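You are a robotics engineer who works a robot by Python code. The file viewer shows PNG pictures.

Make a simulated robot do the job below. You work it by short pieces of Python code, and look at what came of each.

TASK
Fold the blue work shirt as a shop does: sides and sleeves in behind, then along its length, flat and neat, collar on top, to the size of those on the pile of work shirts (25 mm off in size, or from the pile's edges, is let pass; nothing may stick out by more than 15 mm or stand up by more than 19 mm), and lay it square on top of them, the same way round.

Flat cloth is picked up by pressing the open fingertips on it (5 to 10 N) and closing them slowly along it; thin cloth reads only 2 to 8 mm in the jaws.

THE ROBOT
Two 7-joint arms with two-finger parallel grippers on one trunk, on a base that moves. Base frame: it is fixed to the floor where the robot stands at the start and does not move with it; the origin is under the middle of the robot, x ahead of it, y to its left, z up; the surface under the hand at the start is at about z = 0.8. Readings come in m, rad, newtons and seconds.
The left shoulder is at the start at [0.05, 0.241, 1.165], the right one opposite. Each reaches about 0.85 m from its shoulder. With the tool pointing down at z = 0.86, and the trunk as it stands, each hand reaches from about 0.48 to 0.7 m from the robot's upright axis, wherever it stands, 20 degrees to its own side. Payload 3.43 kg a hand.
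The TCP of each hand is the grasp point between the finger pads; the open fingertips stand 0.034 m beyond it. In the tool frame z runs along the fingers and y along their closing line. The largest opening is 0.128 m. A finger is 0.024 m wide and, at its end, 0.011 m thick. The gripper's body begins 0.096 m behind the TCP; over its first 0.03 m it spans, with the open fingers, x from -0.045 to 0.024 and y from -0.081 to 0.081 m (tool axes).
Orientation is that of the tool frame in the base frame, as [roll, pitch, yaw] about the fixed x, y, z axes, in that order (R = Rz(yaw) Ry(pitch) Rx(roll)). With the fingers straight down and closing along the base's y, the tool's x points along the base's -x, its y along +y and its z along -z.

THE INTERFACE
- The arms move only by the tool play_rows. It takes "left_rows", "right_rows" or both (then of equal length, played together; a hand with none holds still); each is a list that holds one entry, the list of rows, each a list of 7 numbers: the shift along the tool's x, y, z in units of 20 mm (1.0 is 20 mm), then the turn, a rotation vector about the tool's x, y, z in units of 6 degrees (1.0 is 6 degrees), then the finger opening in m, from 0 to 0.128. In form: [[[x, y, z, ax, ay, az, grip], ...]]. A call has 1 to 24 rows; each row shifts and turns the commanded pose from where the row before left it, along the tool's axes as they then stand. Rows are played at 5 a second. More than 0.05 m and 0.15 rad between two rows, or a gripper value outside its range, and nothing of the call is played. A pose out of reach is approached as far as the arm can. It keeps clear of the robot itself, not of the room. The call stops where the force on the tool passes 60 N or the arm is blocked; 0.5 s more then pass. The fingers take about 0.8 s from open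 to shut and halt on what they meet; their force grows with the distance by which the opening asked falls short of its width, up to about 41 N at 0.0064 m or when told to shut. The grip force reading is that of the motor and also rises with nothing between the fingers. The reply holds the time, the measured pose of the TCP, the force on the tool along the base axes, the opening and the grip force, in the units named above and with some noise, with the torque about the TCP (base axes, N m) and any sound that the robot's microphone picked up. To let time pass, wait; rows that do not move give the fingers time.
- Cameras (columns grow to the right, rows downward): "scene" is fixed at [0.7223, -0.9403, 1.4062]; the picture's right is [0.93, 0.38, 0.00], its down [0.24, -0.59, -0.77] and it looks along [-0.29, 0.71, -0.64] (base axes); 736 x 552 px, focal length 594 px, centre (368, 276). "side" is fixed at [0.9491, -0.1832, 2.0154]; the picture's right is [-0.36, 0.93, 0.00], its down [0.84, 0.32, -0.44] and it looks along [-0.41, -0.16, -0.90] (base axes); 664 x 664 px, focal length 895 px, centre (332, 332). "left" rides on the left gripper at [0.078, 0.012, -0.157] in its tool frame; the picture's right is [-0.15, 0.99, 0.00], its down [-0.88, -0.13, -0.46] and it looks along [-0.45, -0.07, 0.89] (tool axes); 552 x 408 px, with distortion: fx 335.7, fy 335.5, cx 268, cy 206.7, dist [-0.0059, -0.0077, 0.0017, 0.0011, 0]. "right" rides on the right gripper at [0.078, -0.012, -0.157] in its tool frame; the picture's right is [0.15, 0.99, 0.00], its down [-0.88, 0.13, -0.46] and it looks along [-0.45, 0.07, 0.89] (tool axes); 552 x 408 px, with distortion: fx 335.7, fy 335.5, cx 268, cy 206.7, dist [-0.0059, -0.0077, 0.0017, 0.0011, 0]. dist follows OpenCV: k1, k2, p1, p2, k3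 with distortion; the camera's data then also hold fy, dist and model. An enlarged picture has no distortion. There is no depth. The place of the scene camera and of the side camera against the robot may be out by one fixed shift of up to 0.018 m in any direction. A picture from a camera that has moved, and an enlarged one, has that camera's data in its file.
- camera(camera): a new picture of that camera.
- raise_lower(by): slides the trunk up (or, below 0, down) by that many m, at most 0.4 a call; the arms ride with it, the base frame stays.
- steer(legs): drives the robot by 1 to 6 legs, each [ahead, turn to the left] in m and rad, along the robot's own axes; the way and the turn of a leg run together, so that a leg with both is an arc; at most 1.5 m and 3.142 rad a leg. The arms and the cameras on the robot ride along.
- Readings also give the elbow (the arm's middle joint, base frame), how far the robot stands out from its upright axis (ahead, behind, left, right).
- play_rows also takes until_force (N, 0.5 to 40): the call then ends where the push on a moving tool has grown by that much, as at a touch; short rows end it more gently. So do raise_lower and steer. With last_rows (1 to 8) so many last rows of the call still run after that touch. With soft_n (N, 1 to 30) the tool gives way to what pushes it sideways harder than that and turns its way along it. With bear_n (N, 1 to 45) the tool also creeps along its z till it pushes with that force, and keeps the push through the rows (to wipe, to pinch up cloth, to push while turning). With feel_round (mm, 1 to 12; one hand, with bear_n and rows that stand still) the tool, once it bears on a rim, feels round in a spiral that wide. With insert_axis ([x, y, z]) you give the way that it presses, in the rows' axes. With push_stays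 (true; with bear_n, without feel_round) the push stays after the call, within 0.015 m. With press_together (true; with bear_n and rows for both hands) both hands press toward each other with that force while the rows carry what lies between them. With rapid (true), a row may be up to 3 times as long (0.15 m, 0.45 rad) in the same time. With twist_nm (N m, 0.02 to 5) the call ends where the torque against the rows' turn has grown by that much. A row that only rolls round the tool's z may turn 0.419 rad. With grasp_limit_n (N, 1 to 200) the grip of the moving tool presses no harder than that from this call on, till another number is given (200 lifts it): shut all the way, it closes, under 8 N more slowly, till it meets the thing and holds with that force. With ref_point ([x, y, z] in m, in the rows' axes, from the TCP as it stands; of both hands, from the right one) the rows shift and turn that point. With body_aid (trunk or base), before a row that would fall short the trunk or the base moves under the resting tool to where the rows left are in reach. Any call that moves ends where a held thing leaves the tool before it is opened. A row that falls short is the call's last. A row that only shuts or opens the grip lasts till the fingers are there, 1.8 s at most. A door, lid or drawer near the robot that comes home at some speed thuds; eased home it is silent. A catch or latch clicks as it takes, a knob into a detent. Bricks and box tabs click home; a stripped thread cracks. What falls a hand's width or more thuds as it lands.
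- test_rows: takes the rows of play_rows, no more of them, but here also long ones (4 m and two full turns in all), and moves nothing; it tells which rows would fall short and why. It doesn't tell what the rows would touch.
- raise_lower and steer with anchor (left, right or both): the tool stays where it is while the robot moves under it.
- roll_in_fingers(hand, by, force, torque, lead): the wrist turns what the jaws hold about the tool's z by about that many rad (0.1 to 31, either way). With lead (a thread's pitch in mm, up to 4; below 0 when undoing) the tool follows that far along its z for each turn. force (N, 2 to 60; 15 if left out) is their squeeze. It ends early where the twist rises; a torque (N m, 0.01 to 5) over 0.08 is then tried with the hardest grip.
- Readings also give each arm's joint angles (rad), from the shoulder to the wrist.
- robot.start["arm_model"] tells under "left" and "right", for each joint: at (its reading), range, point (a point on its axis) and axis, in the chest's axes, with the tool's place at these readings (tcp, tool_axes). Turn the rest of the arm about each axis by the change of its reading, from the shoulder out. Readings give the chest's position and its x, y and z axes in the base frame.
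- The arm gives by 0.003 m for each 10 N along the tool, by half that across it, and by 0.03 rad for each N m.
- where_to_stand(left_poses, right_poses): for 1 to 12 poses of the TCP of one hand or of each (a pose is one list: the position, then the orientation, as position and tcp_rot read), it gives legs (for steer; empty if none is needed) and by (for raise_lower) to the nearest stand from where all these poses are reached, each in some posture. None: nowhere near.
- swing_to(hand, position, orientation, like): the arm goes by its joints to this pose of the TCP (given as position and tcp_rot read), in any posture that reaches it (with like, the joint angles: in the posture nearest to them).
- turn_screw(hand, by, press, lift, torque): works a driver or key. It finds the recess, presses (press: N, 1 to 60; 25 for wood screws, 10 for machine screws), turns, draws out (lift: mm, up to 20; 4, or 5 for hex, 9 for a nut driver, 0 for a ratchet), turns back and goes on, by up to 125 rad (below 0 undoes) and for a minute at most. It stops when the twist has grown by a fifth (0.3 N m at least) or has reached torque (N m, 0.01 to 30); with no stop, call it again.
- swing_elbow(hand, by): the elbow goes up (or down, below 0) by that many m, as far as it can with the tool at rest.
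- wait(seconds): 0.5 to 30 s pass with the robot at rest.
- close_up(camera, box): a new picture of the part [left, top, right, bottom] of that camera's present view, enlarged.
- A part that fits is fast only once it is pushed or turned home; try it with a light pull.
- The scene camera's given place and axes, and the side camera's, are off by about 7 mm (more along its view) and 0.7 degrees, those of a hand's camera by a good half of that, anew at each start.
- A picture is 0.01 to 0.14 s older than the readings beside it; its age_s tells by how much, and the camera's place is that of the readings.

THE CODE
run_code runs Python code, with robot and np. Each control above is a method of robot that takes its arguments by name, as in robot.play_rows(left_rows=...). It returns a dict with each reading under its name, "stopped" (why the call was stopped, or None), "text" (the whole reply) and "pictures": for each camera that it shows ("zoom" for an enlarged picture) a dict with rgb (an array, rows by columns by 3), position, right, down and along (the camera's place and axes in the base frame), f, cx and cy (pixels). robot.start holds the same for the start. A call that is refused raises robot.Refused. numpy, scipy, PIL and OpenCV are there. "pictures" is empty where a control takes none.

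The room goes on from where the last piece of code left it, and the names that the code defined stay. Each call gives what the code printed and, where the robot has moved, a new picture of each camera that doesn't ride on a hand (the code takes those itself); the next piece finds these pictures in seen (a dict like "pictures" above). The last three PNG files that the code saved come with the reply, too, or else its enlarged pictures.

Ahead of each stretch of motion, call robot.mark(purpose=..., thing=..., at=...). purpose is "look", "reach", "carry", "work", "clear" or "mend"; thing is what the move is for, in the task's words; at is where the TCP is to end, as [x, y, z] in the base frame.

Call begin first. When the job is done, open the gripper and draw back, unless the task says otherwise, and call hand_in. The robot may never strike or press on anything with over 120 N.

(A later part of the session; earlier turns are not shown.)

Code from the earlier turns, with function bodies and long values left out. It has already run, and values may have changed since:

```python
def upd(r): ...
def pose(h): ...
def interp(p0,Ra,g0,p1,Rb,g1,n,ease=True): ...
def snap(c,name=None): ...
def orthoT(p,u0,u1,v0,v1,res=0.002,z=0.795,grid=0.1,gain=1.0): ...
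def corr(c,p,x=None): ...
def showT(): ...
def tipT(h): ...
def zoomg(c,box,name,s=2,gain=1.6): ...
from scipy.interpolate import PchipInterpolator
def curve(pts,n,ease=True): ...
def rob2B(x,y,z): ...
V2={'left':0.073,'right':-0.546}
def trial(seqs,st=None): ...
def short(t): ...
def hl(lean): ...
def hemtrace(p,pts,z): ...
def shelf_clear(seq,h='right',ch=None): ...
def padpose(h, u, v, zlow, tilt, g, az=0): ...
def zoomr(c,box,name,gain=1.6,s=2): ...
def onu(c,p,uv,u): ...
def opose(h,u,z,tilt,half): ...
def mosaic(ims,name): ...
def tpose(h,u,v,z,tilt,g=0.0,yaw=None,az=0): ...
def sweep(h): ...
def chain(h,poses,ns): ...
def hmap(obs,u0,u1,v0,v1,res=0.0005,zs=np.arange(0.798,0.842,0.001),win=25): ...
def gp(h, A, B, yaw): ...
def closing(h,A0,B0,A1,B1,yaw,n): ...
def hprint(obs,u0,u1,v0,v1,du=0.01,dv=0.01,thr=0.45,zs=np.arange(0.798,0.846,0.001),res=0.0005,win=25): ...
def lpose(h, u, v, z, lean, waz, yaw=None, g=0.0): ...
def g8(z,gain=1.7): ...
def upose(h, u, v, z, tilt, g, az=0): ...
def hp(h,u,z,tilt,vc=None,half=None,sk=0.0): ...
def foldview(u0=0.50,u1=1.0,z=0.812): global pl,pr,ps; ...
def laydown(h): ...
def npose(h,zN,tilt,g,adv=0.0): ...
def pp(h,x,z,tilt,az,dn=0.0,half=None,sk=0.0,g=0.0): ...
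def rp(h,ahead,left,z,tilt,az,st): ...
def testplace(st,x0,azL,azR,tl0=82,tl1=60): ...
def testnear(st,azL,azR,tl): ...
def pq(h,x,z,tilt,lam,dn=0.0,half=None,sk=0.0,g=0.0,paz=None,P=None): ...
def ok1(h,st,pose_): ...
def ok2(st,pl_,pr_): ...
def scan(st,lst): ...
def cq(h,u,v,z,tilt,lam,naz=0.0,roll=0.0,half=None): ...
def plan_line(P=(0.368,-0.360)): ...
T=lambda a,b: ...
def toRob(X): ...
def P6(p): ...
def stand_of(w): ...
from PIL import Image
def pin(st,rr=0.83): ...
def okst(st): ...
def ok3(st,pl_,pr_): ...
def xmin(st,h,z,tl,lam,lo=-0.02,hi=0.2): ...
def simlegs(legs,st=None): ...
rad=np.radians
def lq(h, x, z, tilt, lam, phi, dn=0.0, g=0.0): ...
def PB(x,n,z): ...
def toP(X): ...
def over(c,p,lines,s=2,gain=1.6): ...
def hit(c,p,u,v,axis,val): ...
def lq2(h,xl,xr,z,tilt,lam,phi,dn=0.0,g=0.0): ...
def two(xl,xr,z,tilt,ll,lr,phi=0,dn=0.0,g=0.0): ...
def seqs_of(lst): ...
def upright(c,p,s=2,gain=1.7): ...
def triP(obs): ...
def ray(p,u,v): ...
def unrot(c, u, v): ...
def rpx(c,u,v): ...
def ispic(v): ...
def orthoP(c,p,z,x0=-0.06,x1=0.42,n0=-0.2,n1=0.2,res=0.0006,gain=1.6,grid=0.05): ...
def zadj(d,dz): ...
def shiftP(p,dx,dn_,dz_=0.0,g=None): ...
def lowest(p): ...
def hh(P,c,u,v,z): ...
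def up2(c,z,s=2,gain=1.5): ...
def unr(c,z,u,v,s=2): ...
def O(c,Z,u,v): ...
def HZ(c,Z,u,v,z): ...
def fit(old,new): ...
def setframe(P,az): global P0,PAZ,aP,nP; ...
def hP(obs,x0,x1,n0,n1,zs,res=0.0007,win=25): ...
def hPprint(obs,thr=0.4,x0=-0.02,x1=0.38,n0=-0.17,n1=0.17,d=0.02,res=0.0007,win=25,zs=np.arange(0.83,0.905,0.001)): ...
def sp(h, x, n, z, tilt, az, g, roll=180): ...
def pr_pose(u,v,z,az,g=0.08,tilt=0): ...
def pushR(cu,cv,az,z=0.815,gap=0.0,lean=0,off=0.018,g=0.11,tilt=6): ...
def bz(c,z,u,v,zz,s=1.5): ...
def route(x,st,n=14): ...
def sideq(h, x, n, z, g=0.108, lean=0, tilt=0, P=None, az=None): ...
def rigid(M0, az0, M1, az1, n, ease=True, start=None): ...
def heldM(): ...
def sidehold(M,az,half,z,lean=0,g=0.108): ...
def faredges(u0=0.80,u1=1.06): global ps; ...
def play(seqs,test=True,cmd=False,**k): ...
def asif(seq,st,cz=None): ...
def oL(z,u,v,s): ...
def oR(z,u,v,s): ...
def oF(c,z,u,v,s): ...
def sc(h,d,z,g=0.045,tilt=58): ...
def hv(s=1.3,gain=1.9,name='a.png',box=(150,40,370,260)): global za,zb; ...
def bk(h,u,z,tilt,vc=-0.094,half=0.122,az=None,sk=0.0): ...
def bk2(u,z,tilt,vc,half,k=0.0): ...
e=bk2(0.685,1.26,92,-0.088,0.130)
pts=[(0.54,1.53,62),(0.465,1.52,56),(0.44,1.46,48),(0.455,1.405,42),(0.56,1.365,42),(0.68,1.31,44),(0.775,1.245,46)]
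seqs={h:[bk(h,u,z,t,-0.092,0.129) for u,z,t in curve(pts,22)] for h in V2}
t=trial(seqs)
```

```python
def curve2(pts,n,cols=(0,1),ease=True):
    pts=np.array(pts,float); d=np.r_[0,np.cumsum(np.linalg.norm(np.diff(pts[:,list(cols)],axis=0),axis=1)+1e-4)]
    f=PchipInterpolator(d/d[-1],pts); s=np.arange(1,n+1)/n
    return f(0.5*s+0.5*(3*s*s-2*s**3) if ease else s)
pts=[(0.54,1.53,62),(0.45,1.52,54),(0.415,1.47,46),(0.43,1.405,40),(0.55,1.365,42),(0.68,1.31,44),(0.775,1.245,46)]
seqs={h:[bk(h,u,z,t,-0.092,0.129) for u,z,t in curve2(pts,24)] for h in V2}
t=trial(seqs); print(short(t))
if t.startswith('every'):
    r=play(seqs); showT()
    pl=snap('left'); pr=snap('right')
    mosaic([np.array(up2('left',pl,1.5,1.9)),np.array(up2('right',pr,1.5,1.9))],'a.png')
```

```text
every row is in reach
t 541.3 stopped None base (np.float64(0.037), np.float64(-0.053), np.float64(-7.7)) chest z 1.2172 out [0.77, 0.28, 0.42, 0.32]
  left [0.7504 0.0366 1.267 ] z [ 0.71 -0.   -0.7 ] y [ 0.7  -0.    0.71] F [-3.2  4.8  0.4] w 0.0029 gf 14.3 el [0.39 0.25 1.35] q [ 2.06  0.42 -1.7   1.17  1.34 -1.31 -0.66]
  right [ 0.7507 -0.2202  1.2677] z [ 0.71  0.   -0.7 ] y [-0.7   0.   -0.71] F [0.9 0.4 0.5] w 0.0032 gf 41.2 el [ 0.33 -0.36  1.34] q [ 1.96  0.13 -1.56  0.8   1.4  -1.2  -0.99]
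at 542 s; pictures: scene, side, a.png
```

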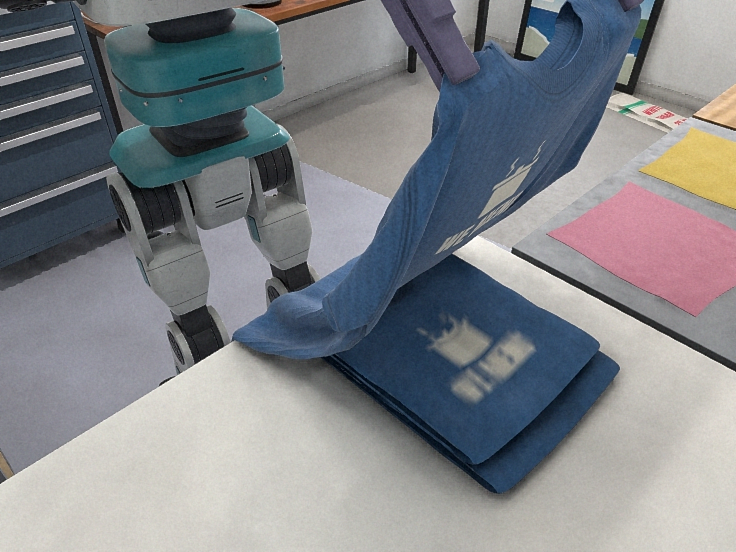

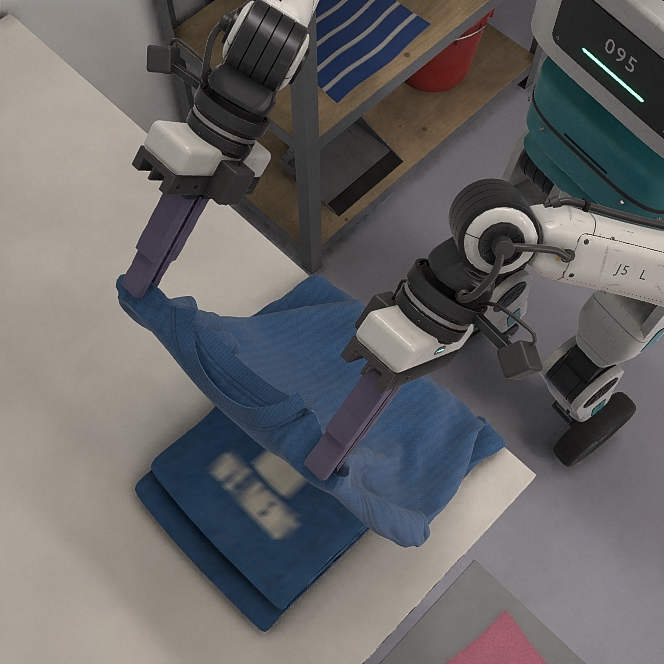

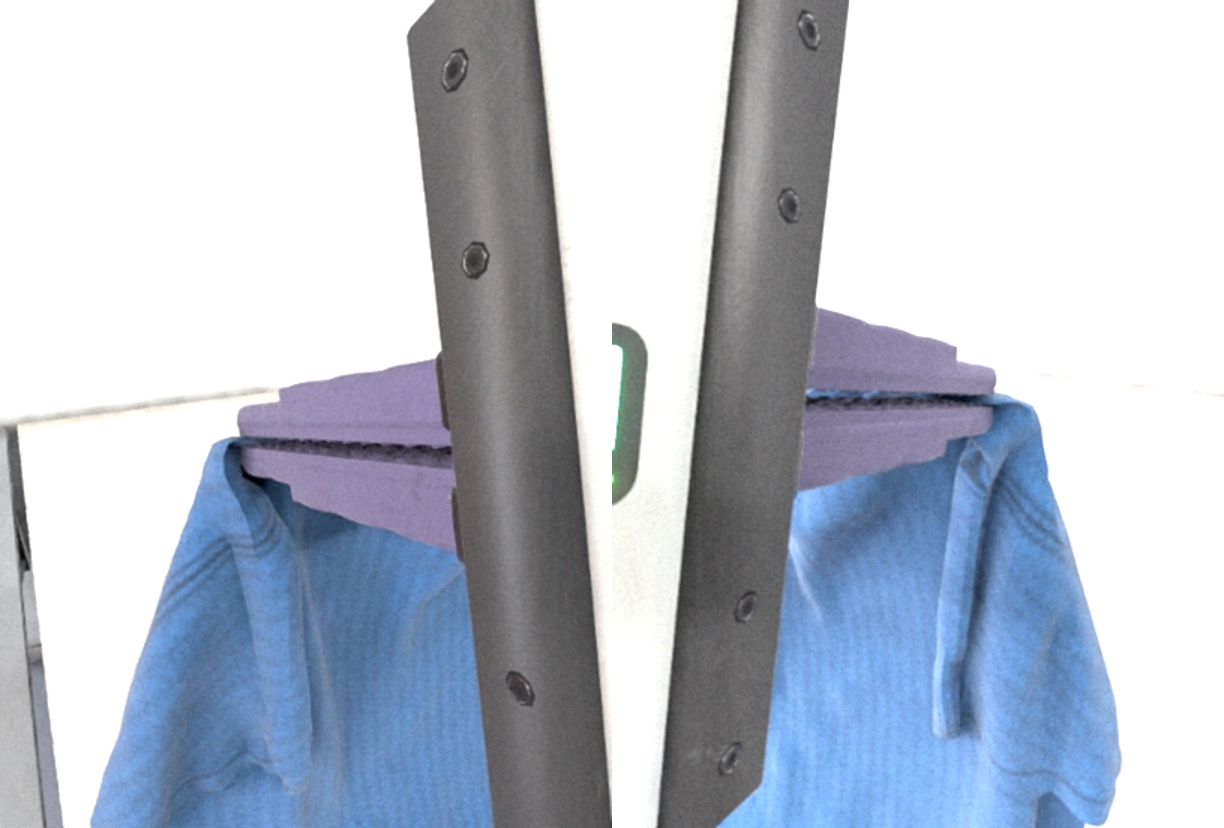

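```python
legs=[[0.27,rad(7.7)]]; st=simlegs(legs)
pts=[(0.775,1.245,46),(0.90,1.13,46),(1.02,0.99,46),(1.10,0.885,46)]
seqs={h:[bk(h,u,z,t,-0.094,0.129) for u,z,t in curve2(pts,16)] for h in V2}
print(short(trial({h:[(*pose(h),0.0)]+seqs[h] for h in V2},st)))
r=upd(robot.steer(legs=legs,anchor='both')); showT()
t=trial(seqs); print(short(t))
if t.startswith('every'):
    r=play(seqs); showT()
    ps=snap('side'); Image.fromarray(orthoT(corr('side',ps),0.40,1.15,-0.42,0.22,0.0009,0.82,0.05,2.0)).save('a.png')
```

```text
[ 0.306 -0.071  0.   ] table 0.063 post 0.571 shoulder 0.329
every row is in reach
t 548.2 stopped None base (np.float64(0.3), np.float64(-0.074), np.float64(-0.1)) chest z 1.2182 out [0.48, 0.28, 0.46, 0.5]
  left [0.7469 0.0374 1.2672] z [ 0.71  0.   -0.7 ] y [ 0.7  -0.    0.71] F [-1.9  2.5 -0.3] w 0.0029 gf 15.2 el [0.55 0.33 1.39] q [ 2.3   0.62 -1.53  2.1   1.52 -1.6  -0.09]
  right [ 0.7471 -0.2195  1.268 ] z [ 0.72 -0.   -0.7 ] y [-0.7  -0.   -0.72] F [-0.3  1.1  0.1] w 0.0032 gf 40.9 el [ 0.53 -0.51  1.37] q [ 2.28  0.76 -1.51  2.15  1.51 -1.6  -0.18]
every row is in reach
t 553.0 stopped None base (np.float64(0.3), np.float64(-0.074), np.float64(-0.1)) chest z 1.2185 out [0.81, 0.28, 0.32, 0.36]
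  left [1.0767 0.0349 0.9085] z [ 0.72  0.   -0.69] y [ 0.69 -0.    0.72] F [-3.2  2.1  2.2] w 0.0029 gf 15.0 el [0.66 0.18 1.16] q [ 1.41  0.09 -1.86  0.67  1.   -0.67 -0.55]
  right [ 1.0753 -0.2223  0.9083] z [ 0.72  0.   -0.69] y [-0.69  0.   -0.72] F [-0.2 -0.2  1.1] w 0.0032 gf 41.2 el [ 0.65 -0.36  1.16] q [ 1.41  0.21 -1.83  0.77  0.99 -0.65 -0.58]
at 553 s; pictures: scene, side, a.png
```

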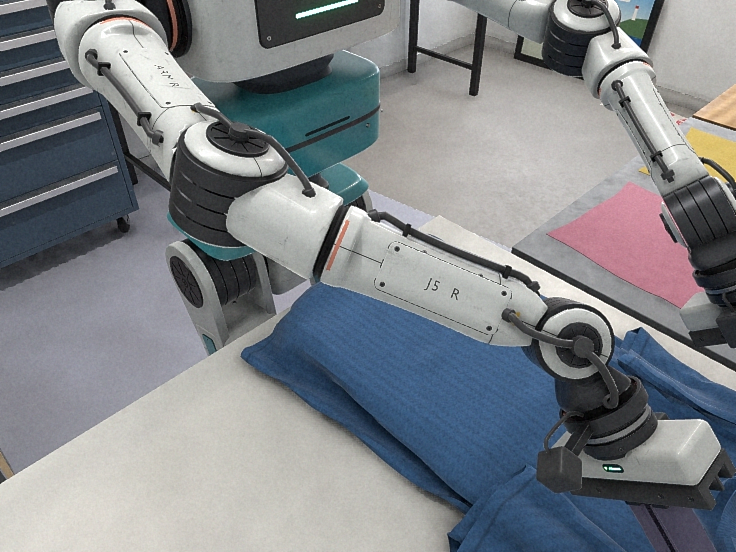

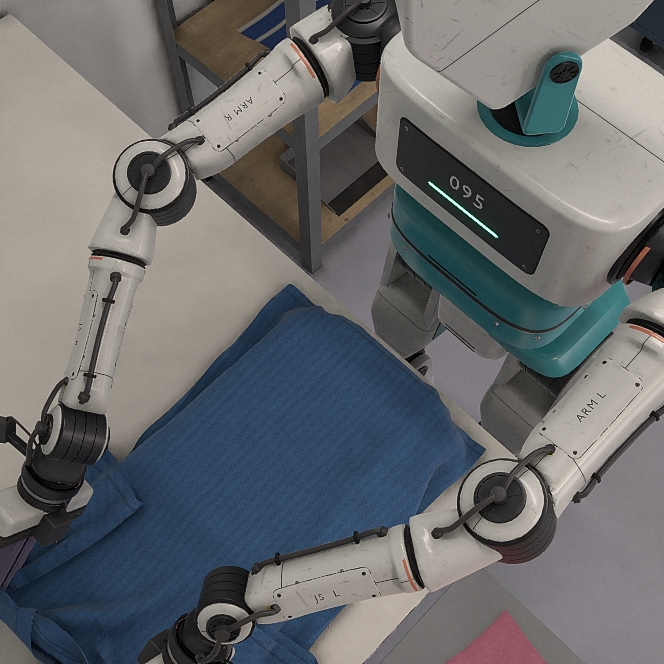

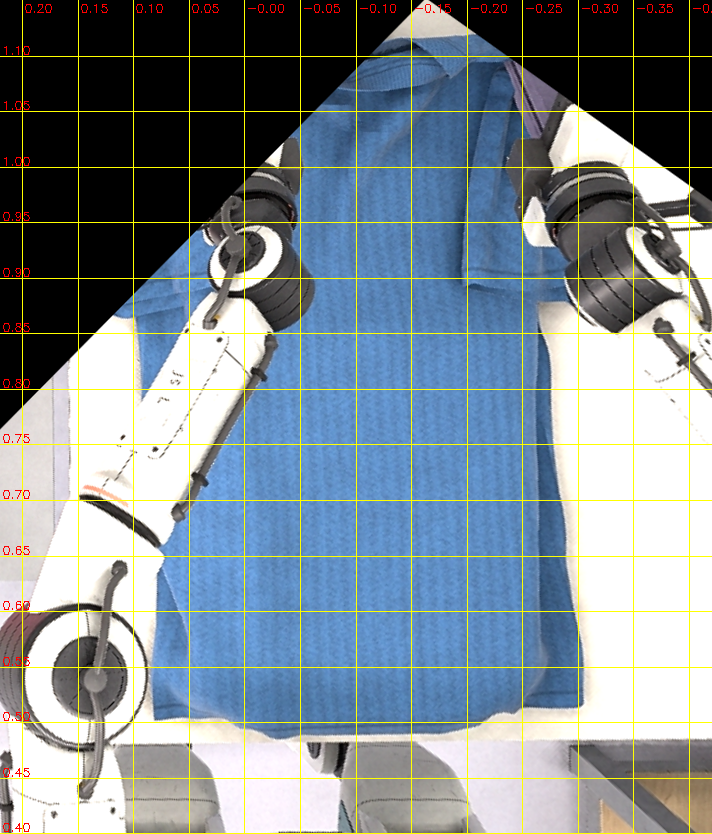

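```python
r=upd(robot.steer(legs=[[0.06,0]])); showT()
t0=tipT('left')
seqs={h:chain(h,[bk(h,t0[0]+0.012,0.822,50,-0.094,0.129)],[5]) for h in V2}
t=trial(seqs); print(short(t))
if t.startswith('every'):
    r=play(seqs); showT()
ps=snap('side'); Image.fromarray(orthoT(corr('side',ps),0.40,1.15,-0.42,0.22,0.0009,0.83,0.05,2.0)).save('a.png')
pl=snap('left'); pr=snap('right')
mosaic([np.array(up2('left',pl,1.5,1.7)),np.array(up2('right',pr,1.5,1.7))],'b.png')
```

```text
t 554.9 stopped None base (np.float64(0.359), np.float64(-0.07), np.float64(-0.2)) chest z 1.2185 out [0.81, 0.28, 0.32, 0.36]
  left [1.1358 0.0344 0.9086] z [ 0.72  0.   -0.69] y [ 0.69 -0.    0.72] F [-3.1  2.3  1.1] w 0.0029 gf 14.9 el [0.72 0.18 1.16] q [ 1.41  0.09 -1.86  0.68  1.   -0.67 -0.55]
  right [ 1.1348 -0.2226  0.9087] z [ 0.72  0.   -0.69] y [-0.69  0.   -0.72] F [1.1 1.2 1.8] w 0.0032 gf 41.5 el [ 0.71 -0.36  1.16] q [ 1.41  0.21 -1.83  0.77  0.99 -0.65 -0.58]
every row is in reach
t 556.7 stopped None base (np.float64(0.359), np.float64(-0.07), np.float64(-0.2)) chest z 1.2185 out [0.82, 0.28, 0.3, 0.31]
  left [1.1457 0.0355 0.8434] z [ 0.77 -0.   -0.64] y [ 0.64 -0.    0.77] F [-1.9  1.9  2.7] w 0.0029 gf 15.0 el [0.7  0.11 1.11] q [ 1.21 -0.13 -1.81  0.2   1.02 -0.42 -0.72]
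  right [ 1.1461 -0.2229  0.844 ] z [ 0.77  0.   -0.64] y [-0.64 -0.   -0.77] F [ 0.4 -0.1  2.4] w 0.0032 gf 40.8 el [ 0.7  -0.31  1.11] q [ 1.24  0.06 -1.83  0.44  0.89 -0.44 -0.57]
at 557 s; pictures: scene, side, a.png, b.png
```

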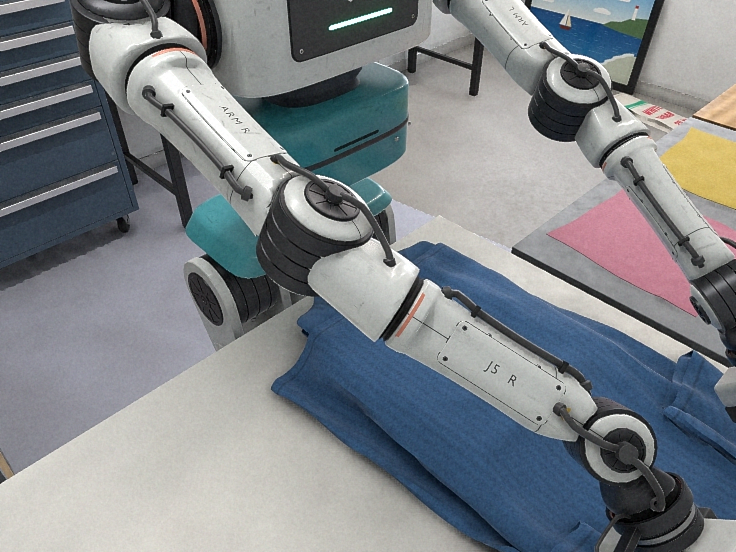

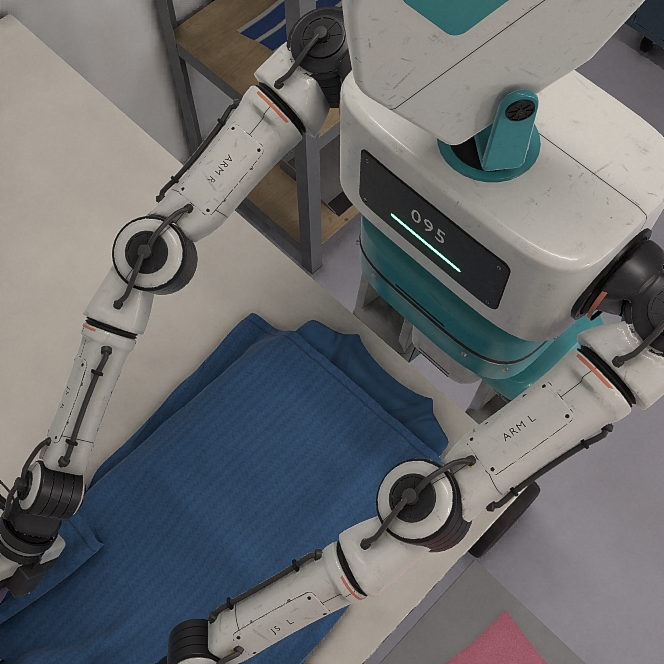

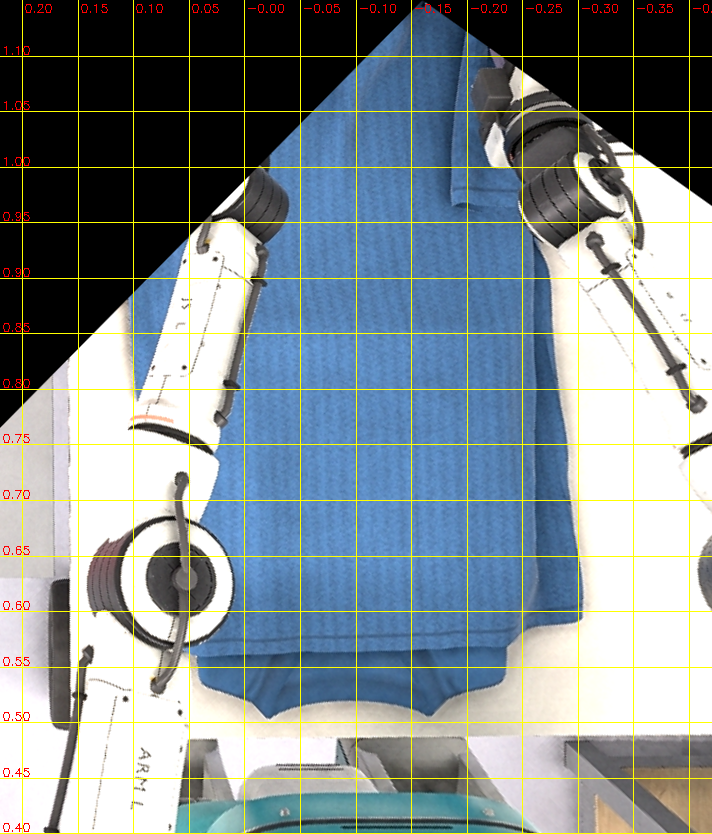

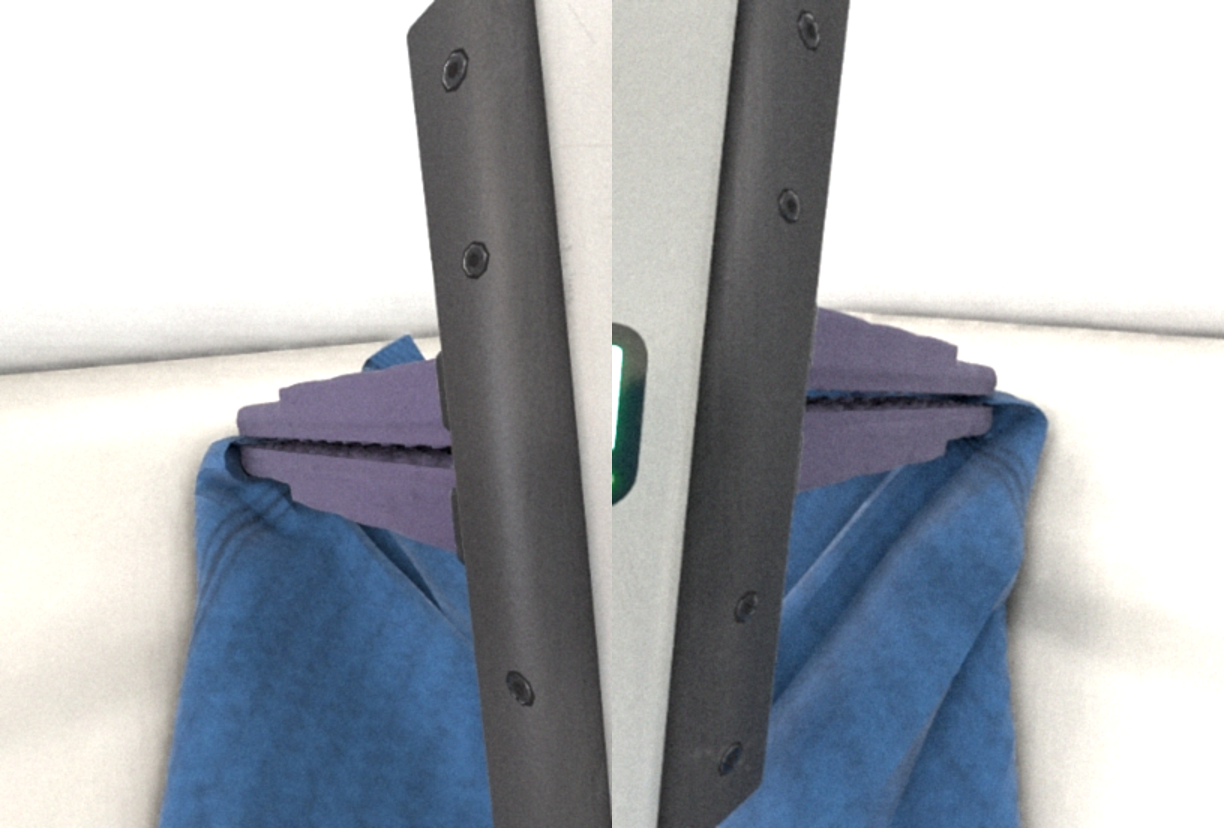

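```python
seqs={}
for h in V2:
    sg=1 if h=='left' else -1
    p,R=pose(h)
    a=bk(h,1.172,0.826,52,-0.094,0.129); b=bk(h,1.176,0.85,54,-0.094,0.129); c=bk(h,1.06,0.96,22,-0.094,0.19)
    s=[(p,R,0.014),(p,R,0.02),(a[0],a[1],0.022)]+interp(a[0],a[1],0.022,b[0],b[1],0.022,2)+interp(b[0],b[1],0.022,c[0],c[1],0.07,8)
    seqs[h]=s
t=trial(seqs); print(short(t))
if t.startswith('every'):
    robot.mark(purpose='clear',thing='shoulders of the blue work shirt',at=seqs['left'][-1][0].tolist())
    r=play(seqs); showT()
pl=snap('left'); pr=snap('right')
mosaic([np.array(up2('left',pl,1.5,1.7)),np.array(up2('right',pr,1.5,1.7))],'b.png')
mosaic([orthoT(corr('left',pl),0.75,1.27,-0.15,0.2,0.0006,0.81,0.05,1.8),orthoT(corr('right',pr),0.75,1.27,-0.40,-0.05,0.0006,0.81,0.05,1.8)],'a.png')
```

```text
every row is in reach
t 561.5 stopped None base (np.float64(0.359), np.float64(-0.07), np.float64(-0.2)) chest z 1.2169 out [0.74, 0.28, 0.4, 0.43]
  left [1.0484 0.0956 0.9911] z [ 0.37 -0.01 -0.93] y [0.93 0.   0.37] F [-4.6  0.7 -1. ] w 0.0697 gf 0.1 el [0.71 0.26 1.24] q [ 1.67  0.36 -1.8   1.02  1.51 -1.15 -0.87]
  right [ 1.0479 -0.2845  0.9911] z [ 0.37  0.   -0.93] y [-0.93  0.   -0.37] F [ 0.9 -0.   0.2] w 0.0698 gf 0.0 el [ 0.7  -0.43  1.23] q [ 1.64  0.45 -1.73  1.04  1.47 -1.17 -0.94]
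at 562 s; pictures: scene, side, b.png, a.png
```

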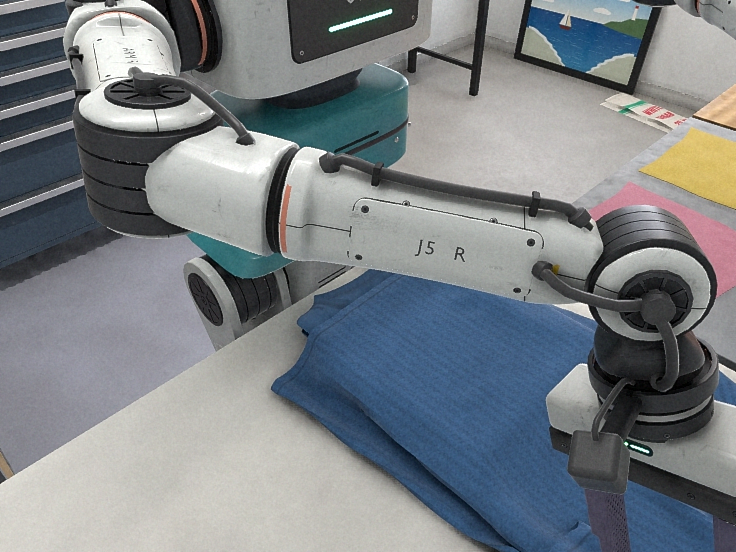

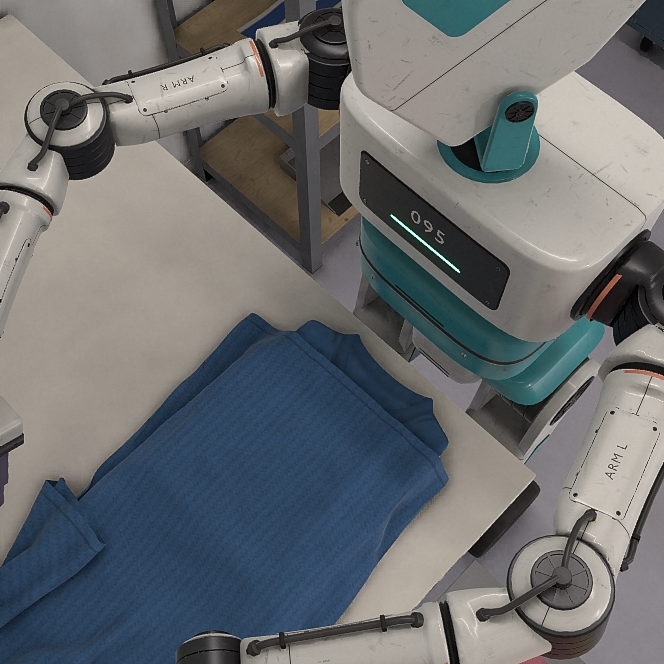

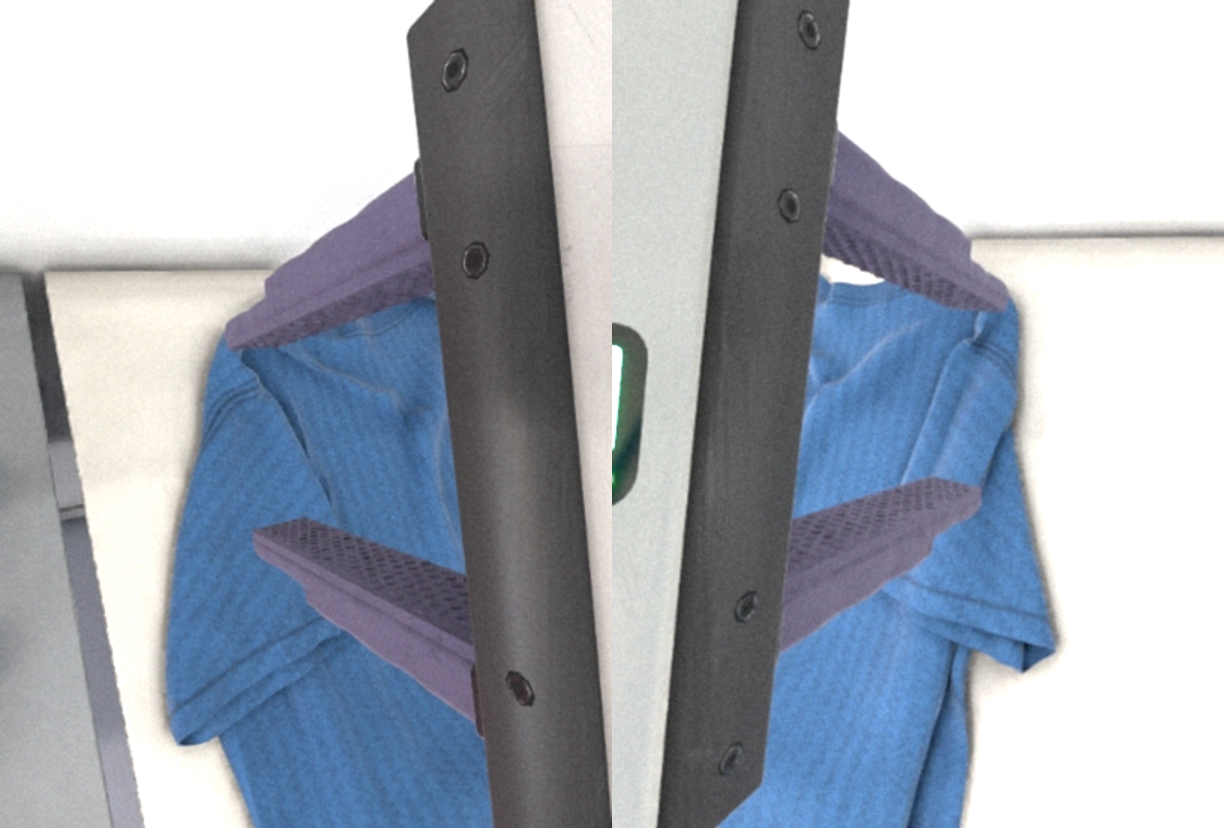

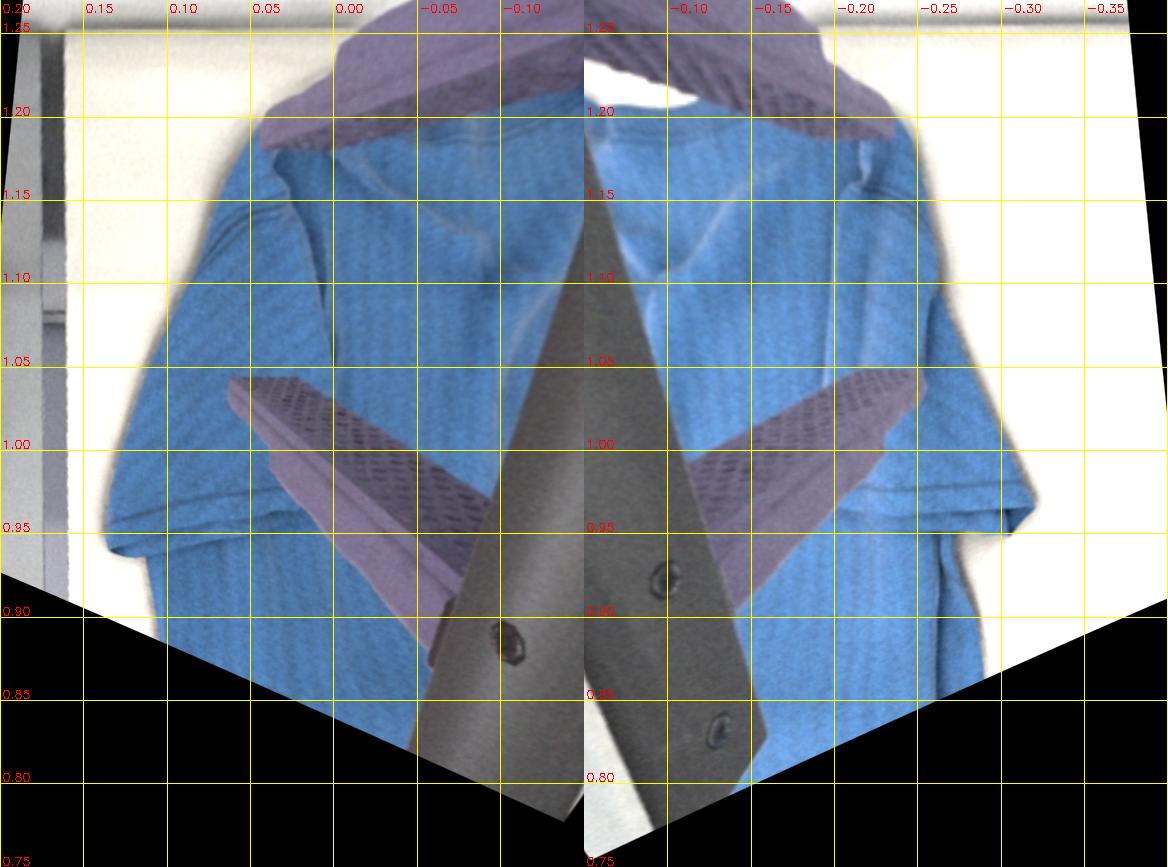

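```python
z1=zoomg('side',[300,400,480,640],'a.png',s=1.8,gain=2.6)
z2=zoomg('scene',[260,300,600,552],'b.png',s=1.8,gain=2.2)
za=robot.close_up(camera='left',box=[130,150,400,408])['pictures']['zoom']; zb=robot.close_up(camera='right',box=[160,150,430,408])['pictures']['zoom']
za=robot.close_up(camera='left',box=[0,90,400,330])['pictures']['zoom']; zb=robot.close_up(camera='right',box=[150,90,550,330])['pictures']['zoom']
mosaic([np.array(up2('left',za,2,2.0)),np.array(up2('right',zb,2,2.0))],'c.png')
```

```text
at 562 s; pictures: a.png, b.png, c.png
```

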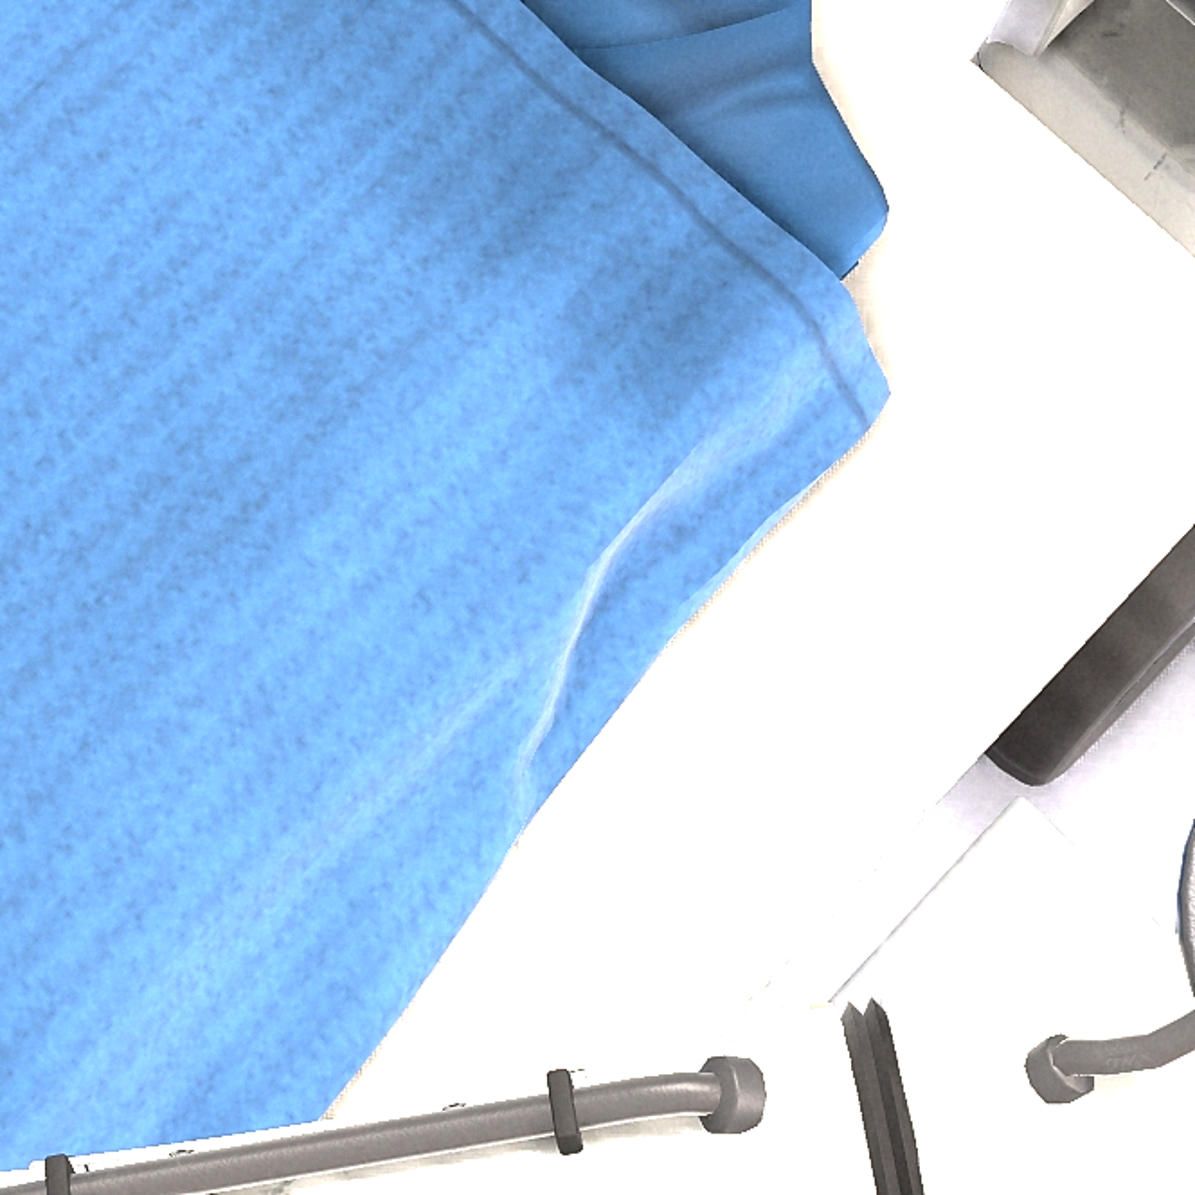

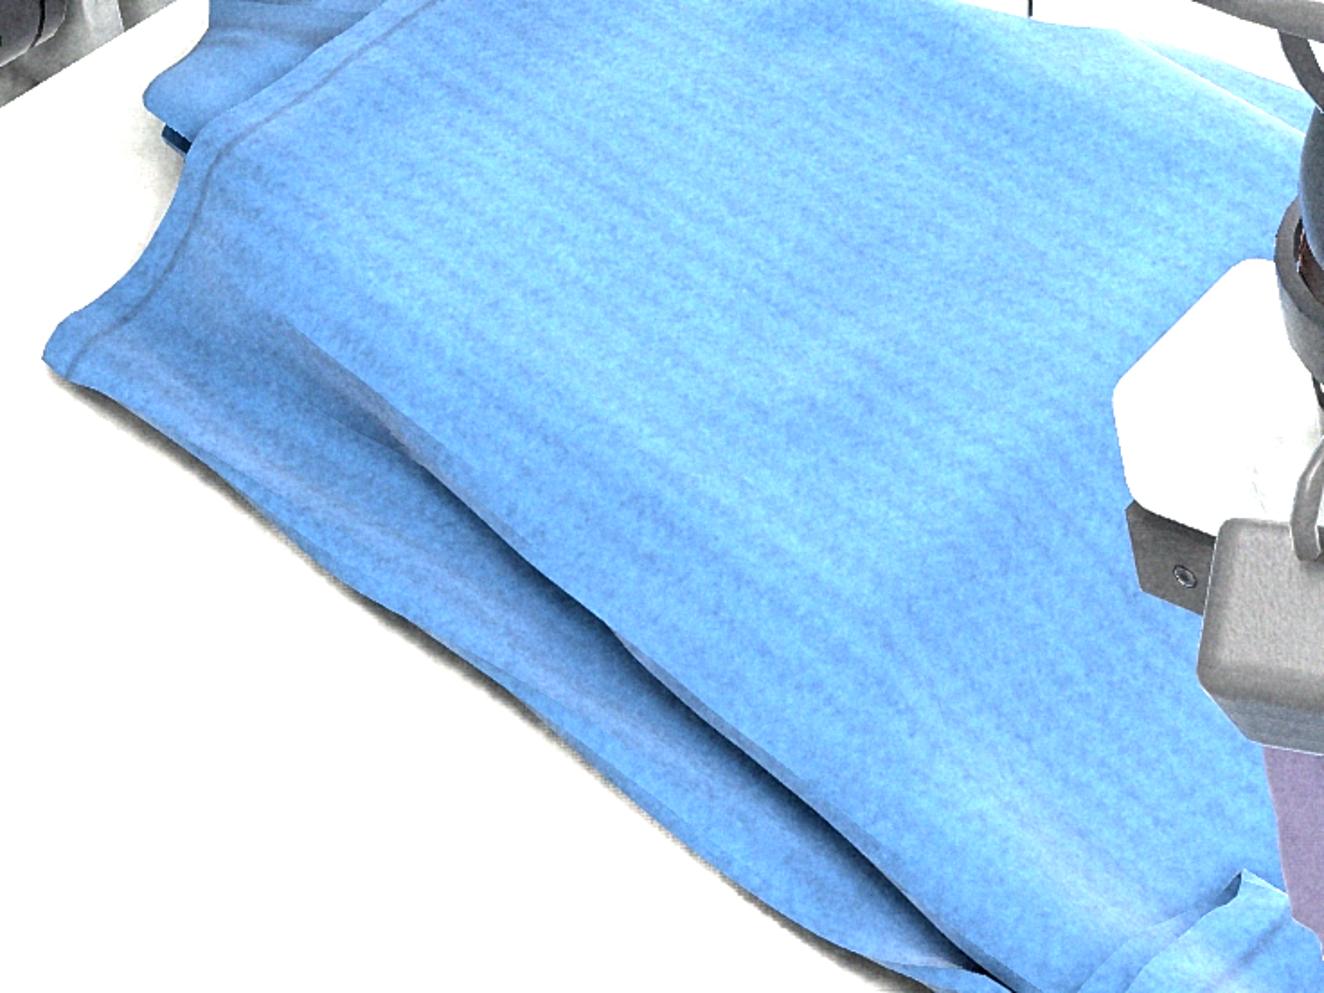

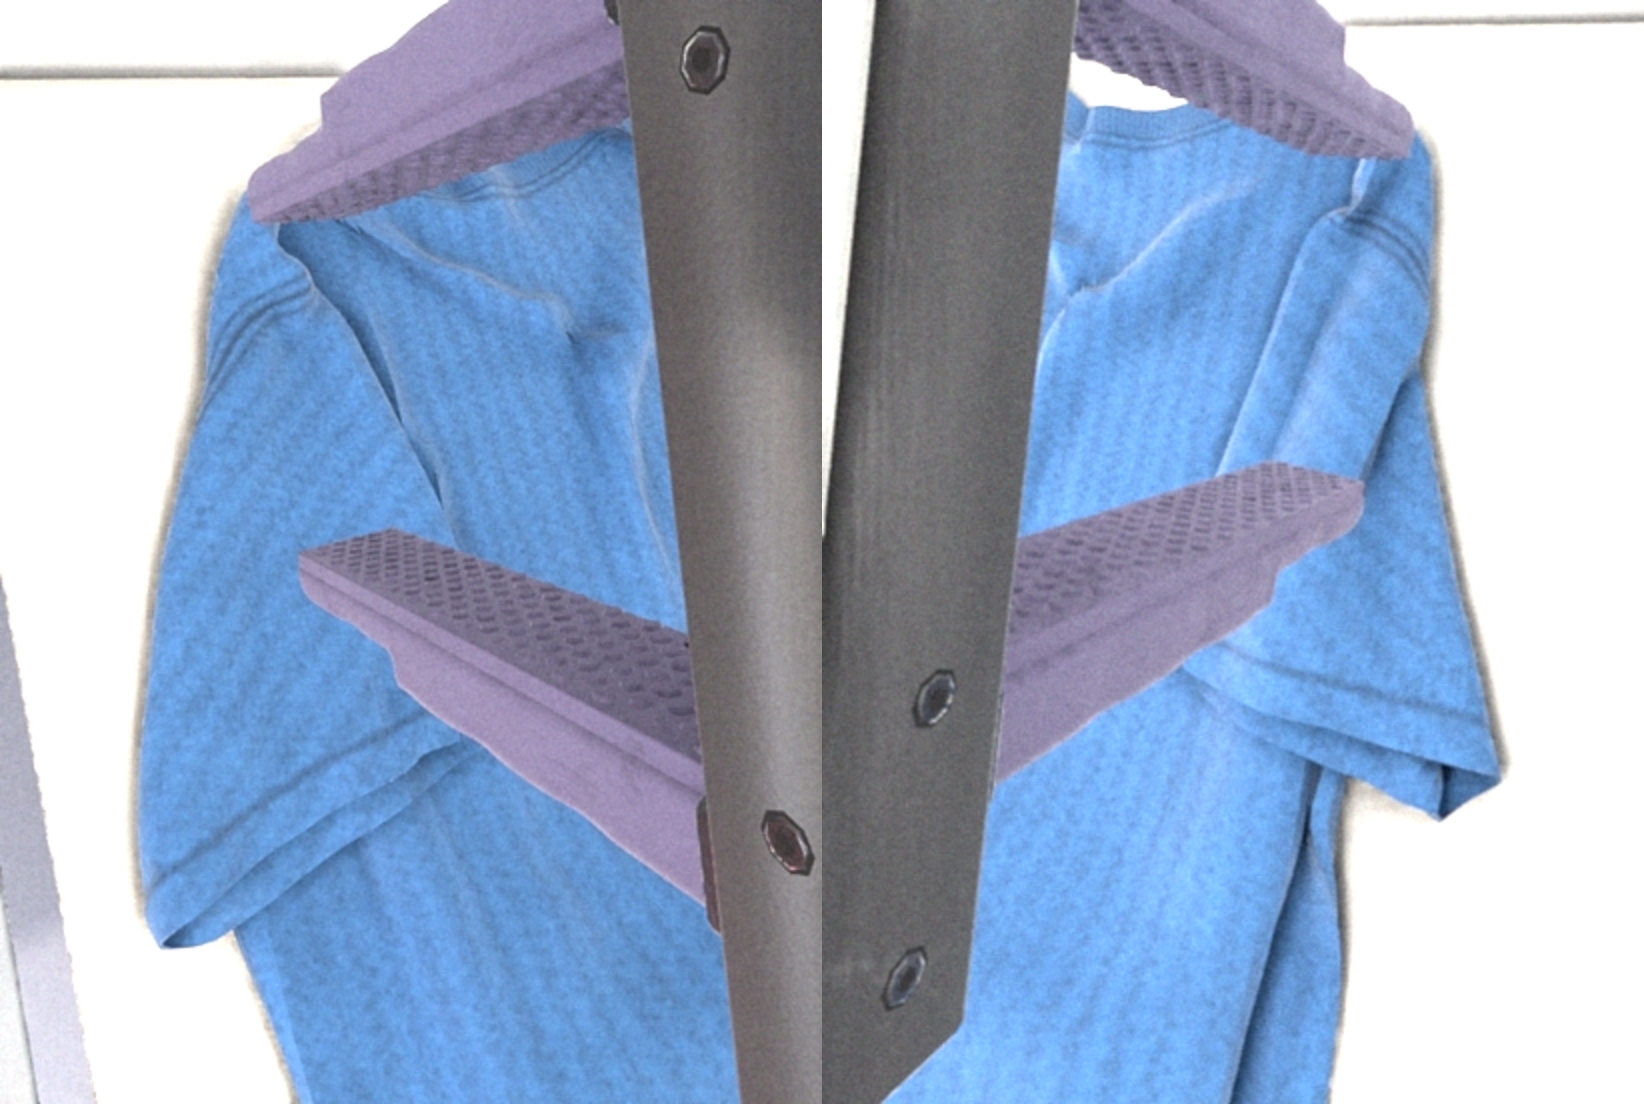

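```python
def lat(h,u,v,z,g,yaw,lean=0,waz=180):
    # fingertips' centre at (u,v,z); wrist leans by lean toward azimuth waz
    return lpose(h,u,v,z,lean,waz,yaw,g)
hovS={'left':lat('left',0.985,0.015,0.875,0.05,-176,8),'right':lat('right',0.985,-0.205,0.875,0.05,176,8)}
seqs={h:chain(h,[hovS[h]],[13]) for h in V2}
t=trial(seqs); print(short(t))
if t.startswith('every'):
    robot.mark(purpose='mend',thing='sleeves of the blue work shirt',at=hovS['right'][0].tolist())
    r=play({h:seqs[h][:9] for h in V2})
    A0={c:robot.close_up(camera=c,box=[90,0,450,270])['pictures']['zoom'] for c in V2}
    r=play({h:seqs[h][9:] for h in V2}); showT()
    A1={c:robot.close_up(camera=c,box=[90,0,450,270])['pictures']['zoom'] for c in V2}
    mosaic([g8(A1['left'],1.9),g8(A1['right'],1.9)],'b.png')
    mosaic([orthoT(corr('left',A1['left']),0.90,1.25,-0.12,0.16,0.0005,0.81,0.05,1.8),orthoT(corr('right',A1['right']),0.90,1.25,-0.35,-0.07,0.0005,0.81,0.05,1.8)],'a.png')
```

```text
every row is in reach
t 565.3 stopped None base (np.float64(0.359), np.float64(-0.07), np.float64(-0.2)) chest z 1.2174 out [0.69, 0.28, 0.35, 0.38]
  left [0.9801 0.0155 0.909 ] z [ 0.14 -0.   -0.99] y [ 0.07 -1.    0.01] F [-1.1  3.5  0.6] w 0.0497 gf 0.1 el [0.72 0.2  1.2 ] q [ 1.54  0.18 -1.8   0.95  1.58 -1.26 -2.28]
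  right [ 0.9795 -0.2044  0.9093] z [ 0.14  0.   -0.99] y [-0.07 -1.   -0.01] F [0.3 0.5 0.9] w 0.049 gf 0.2 el [ 0.71 -0.38  1.2 ] q [ 1.53  0.29 -1.78  1.02  1.56 -1.26 -2.33]
at 565 s; pictures: scene, side, b.png, a.png
```

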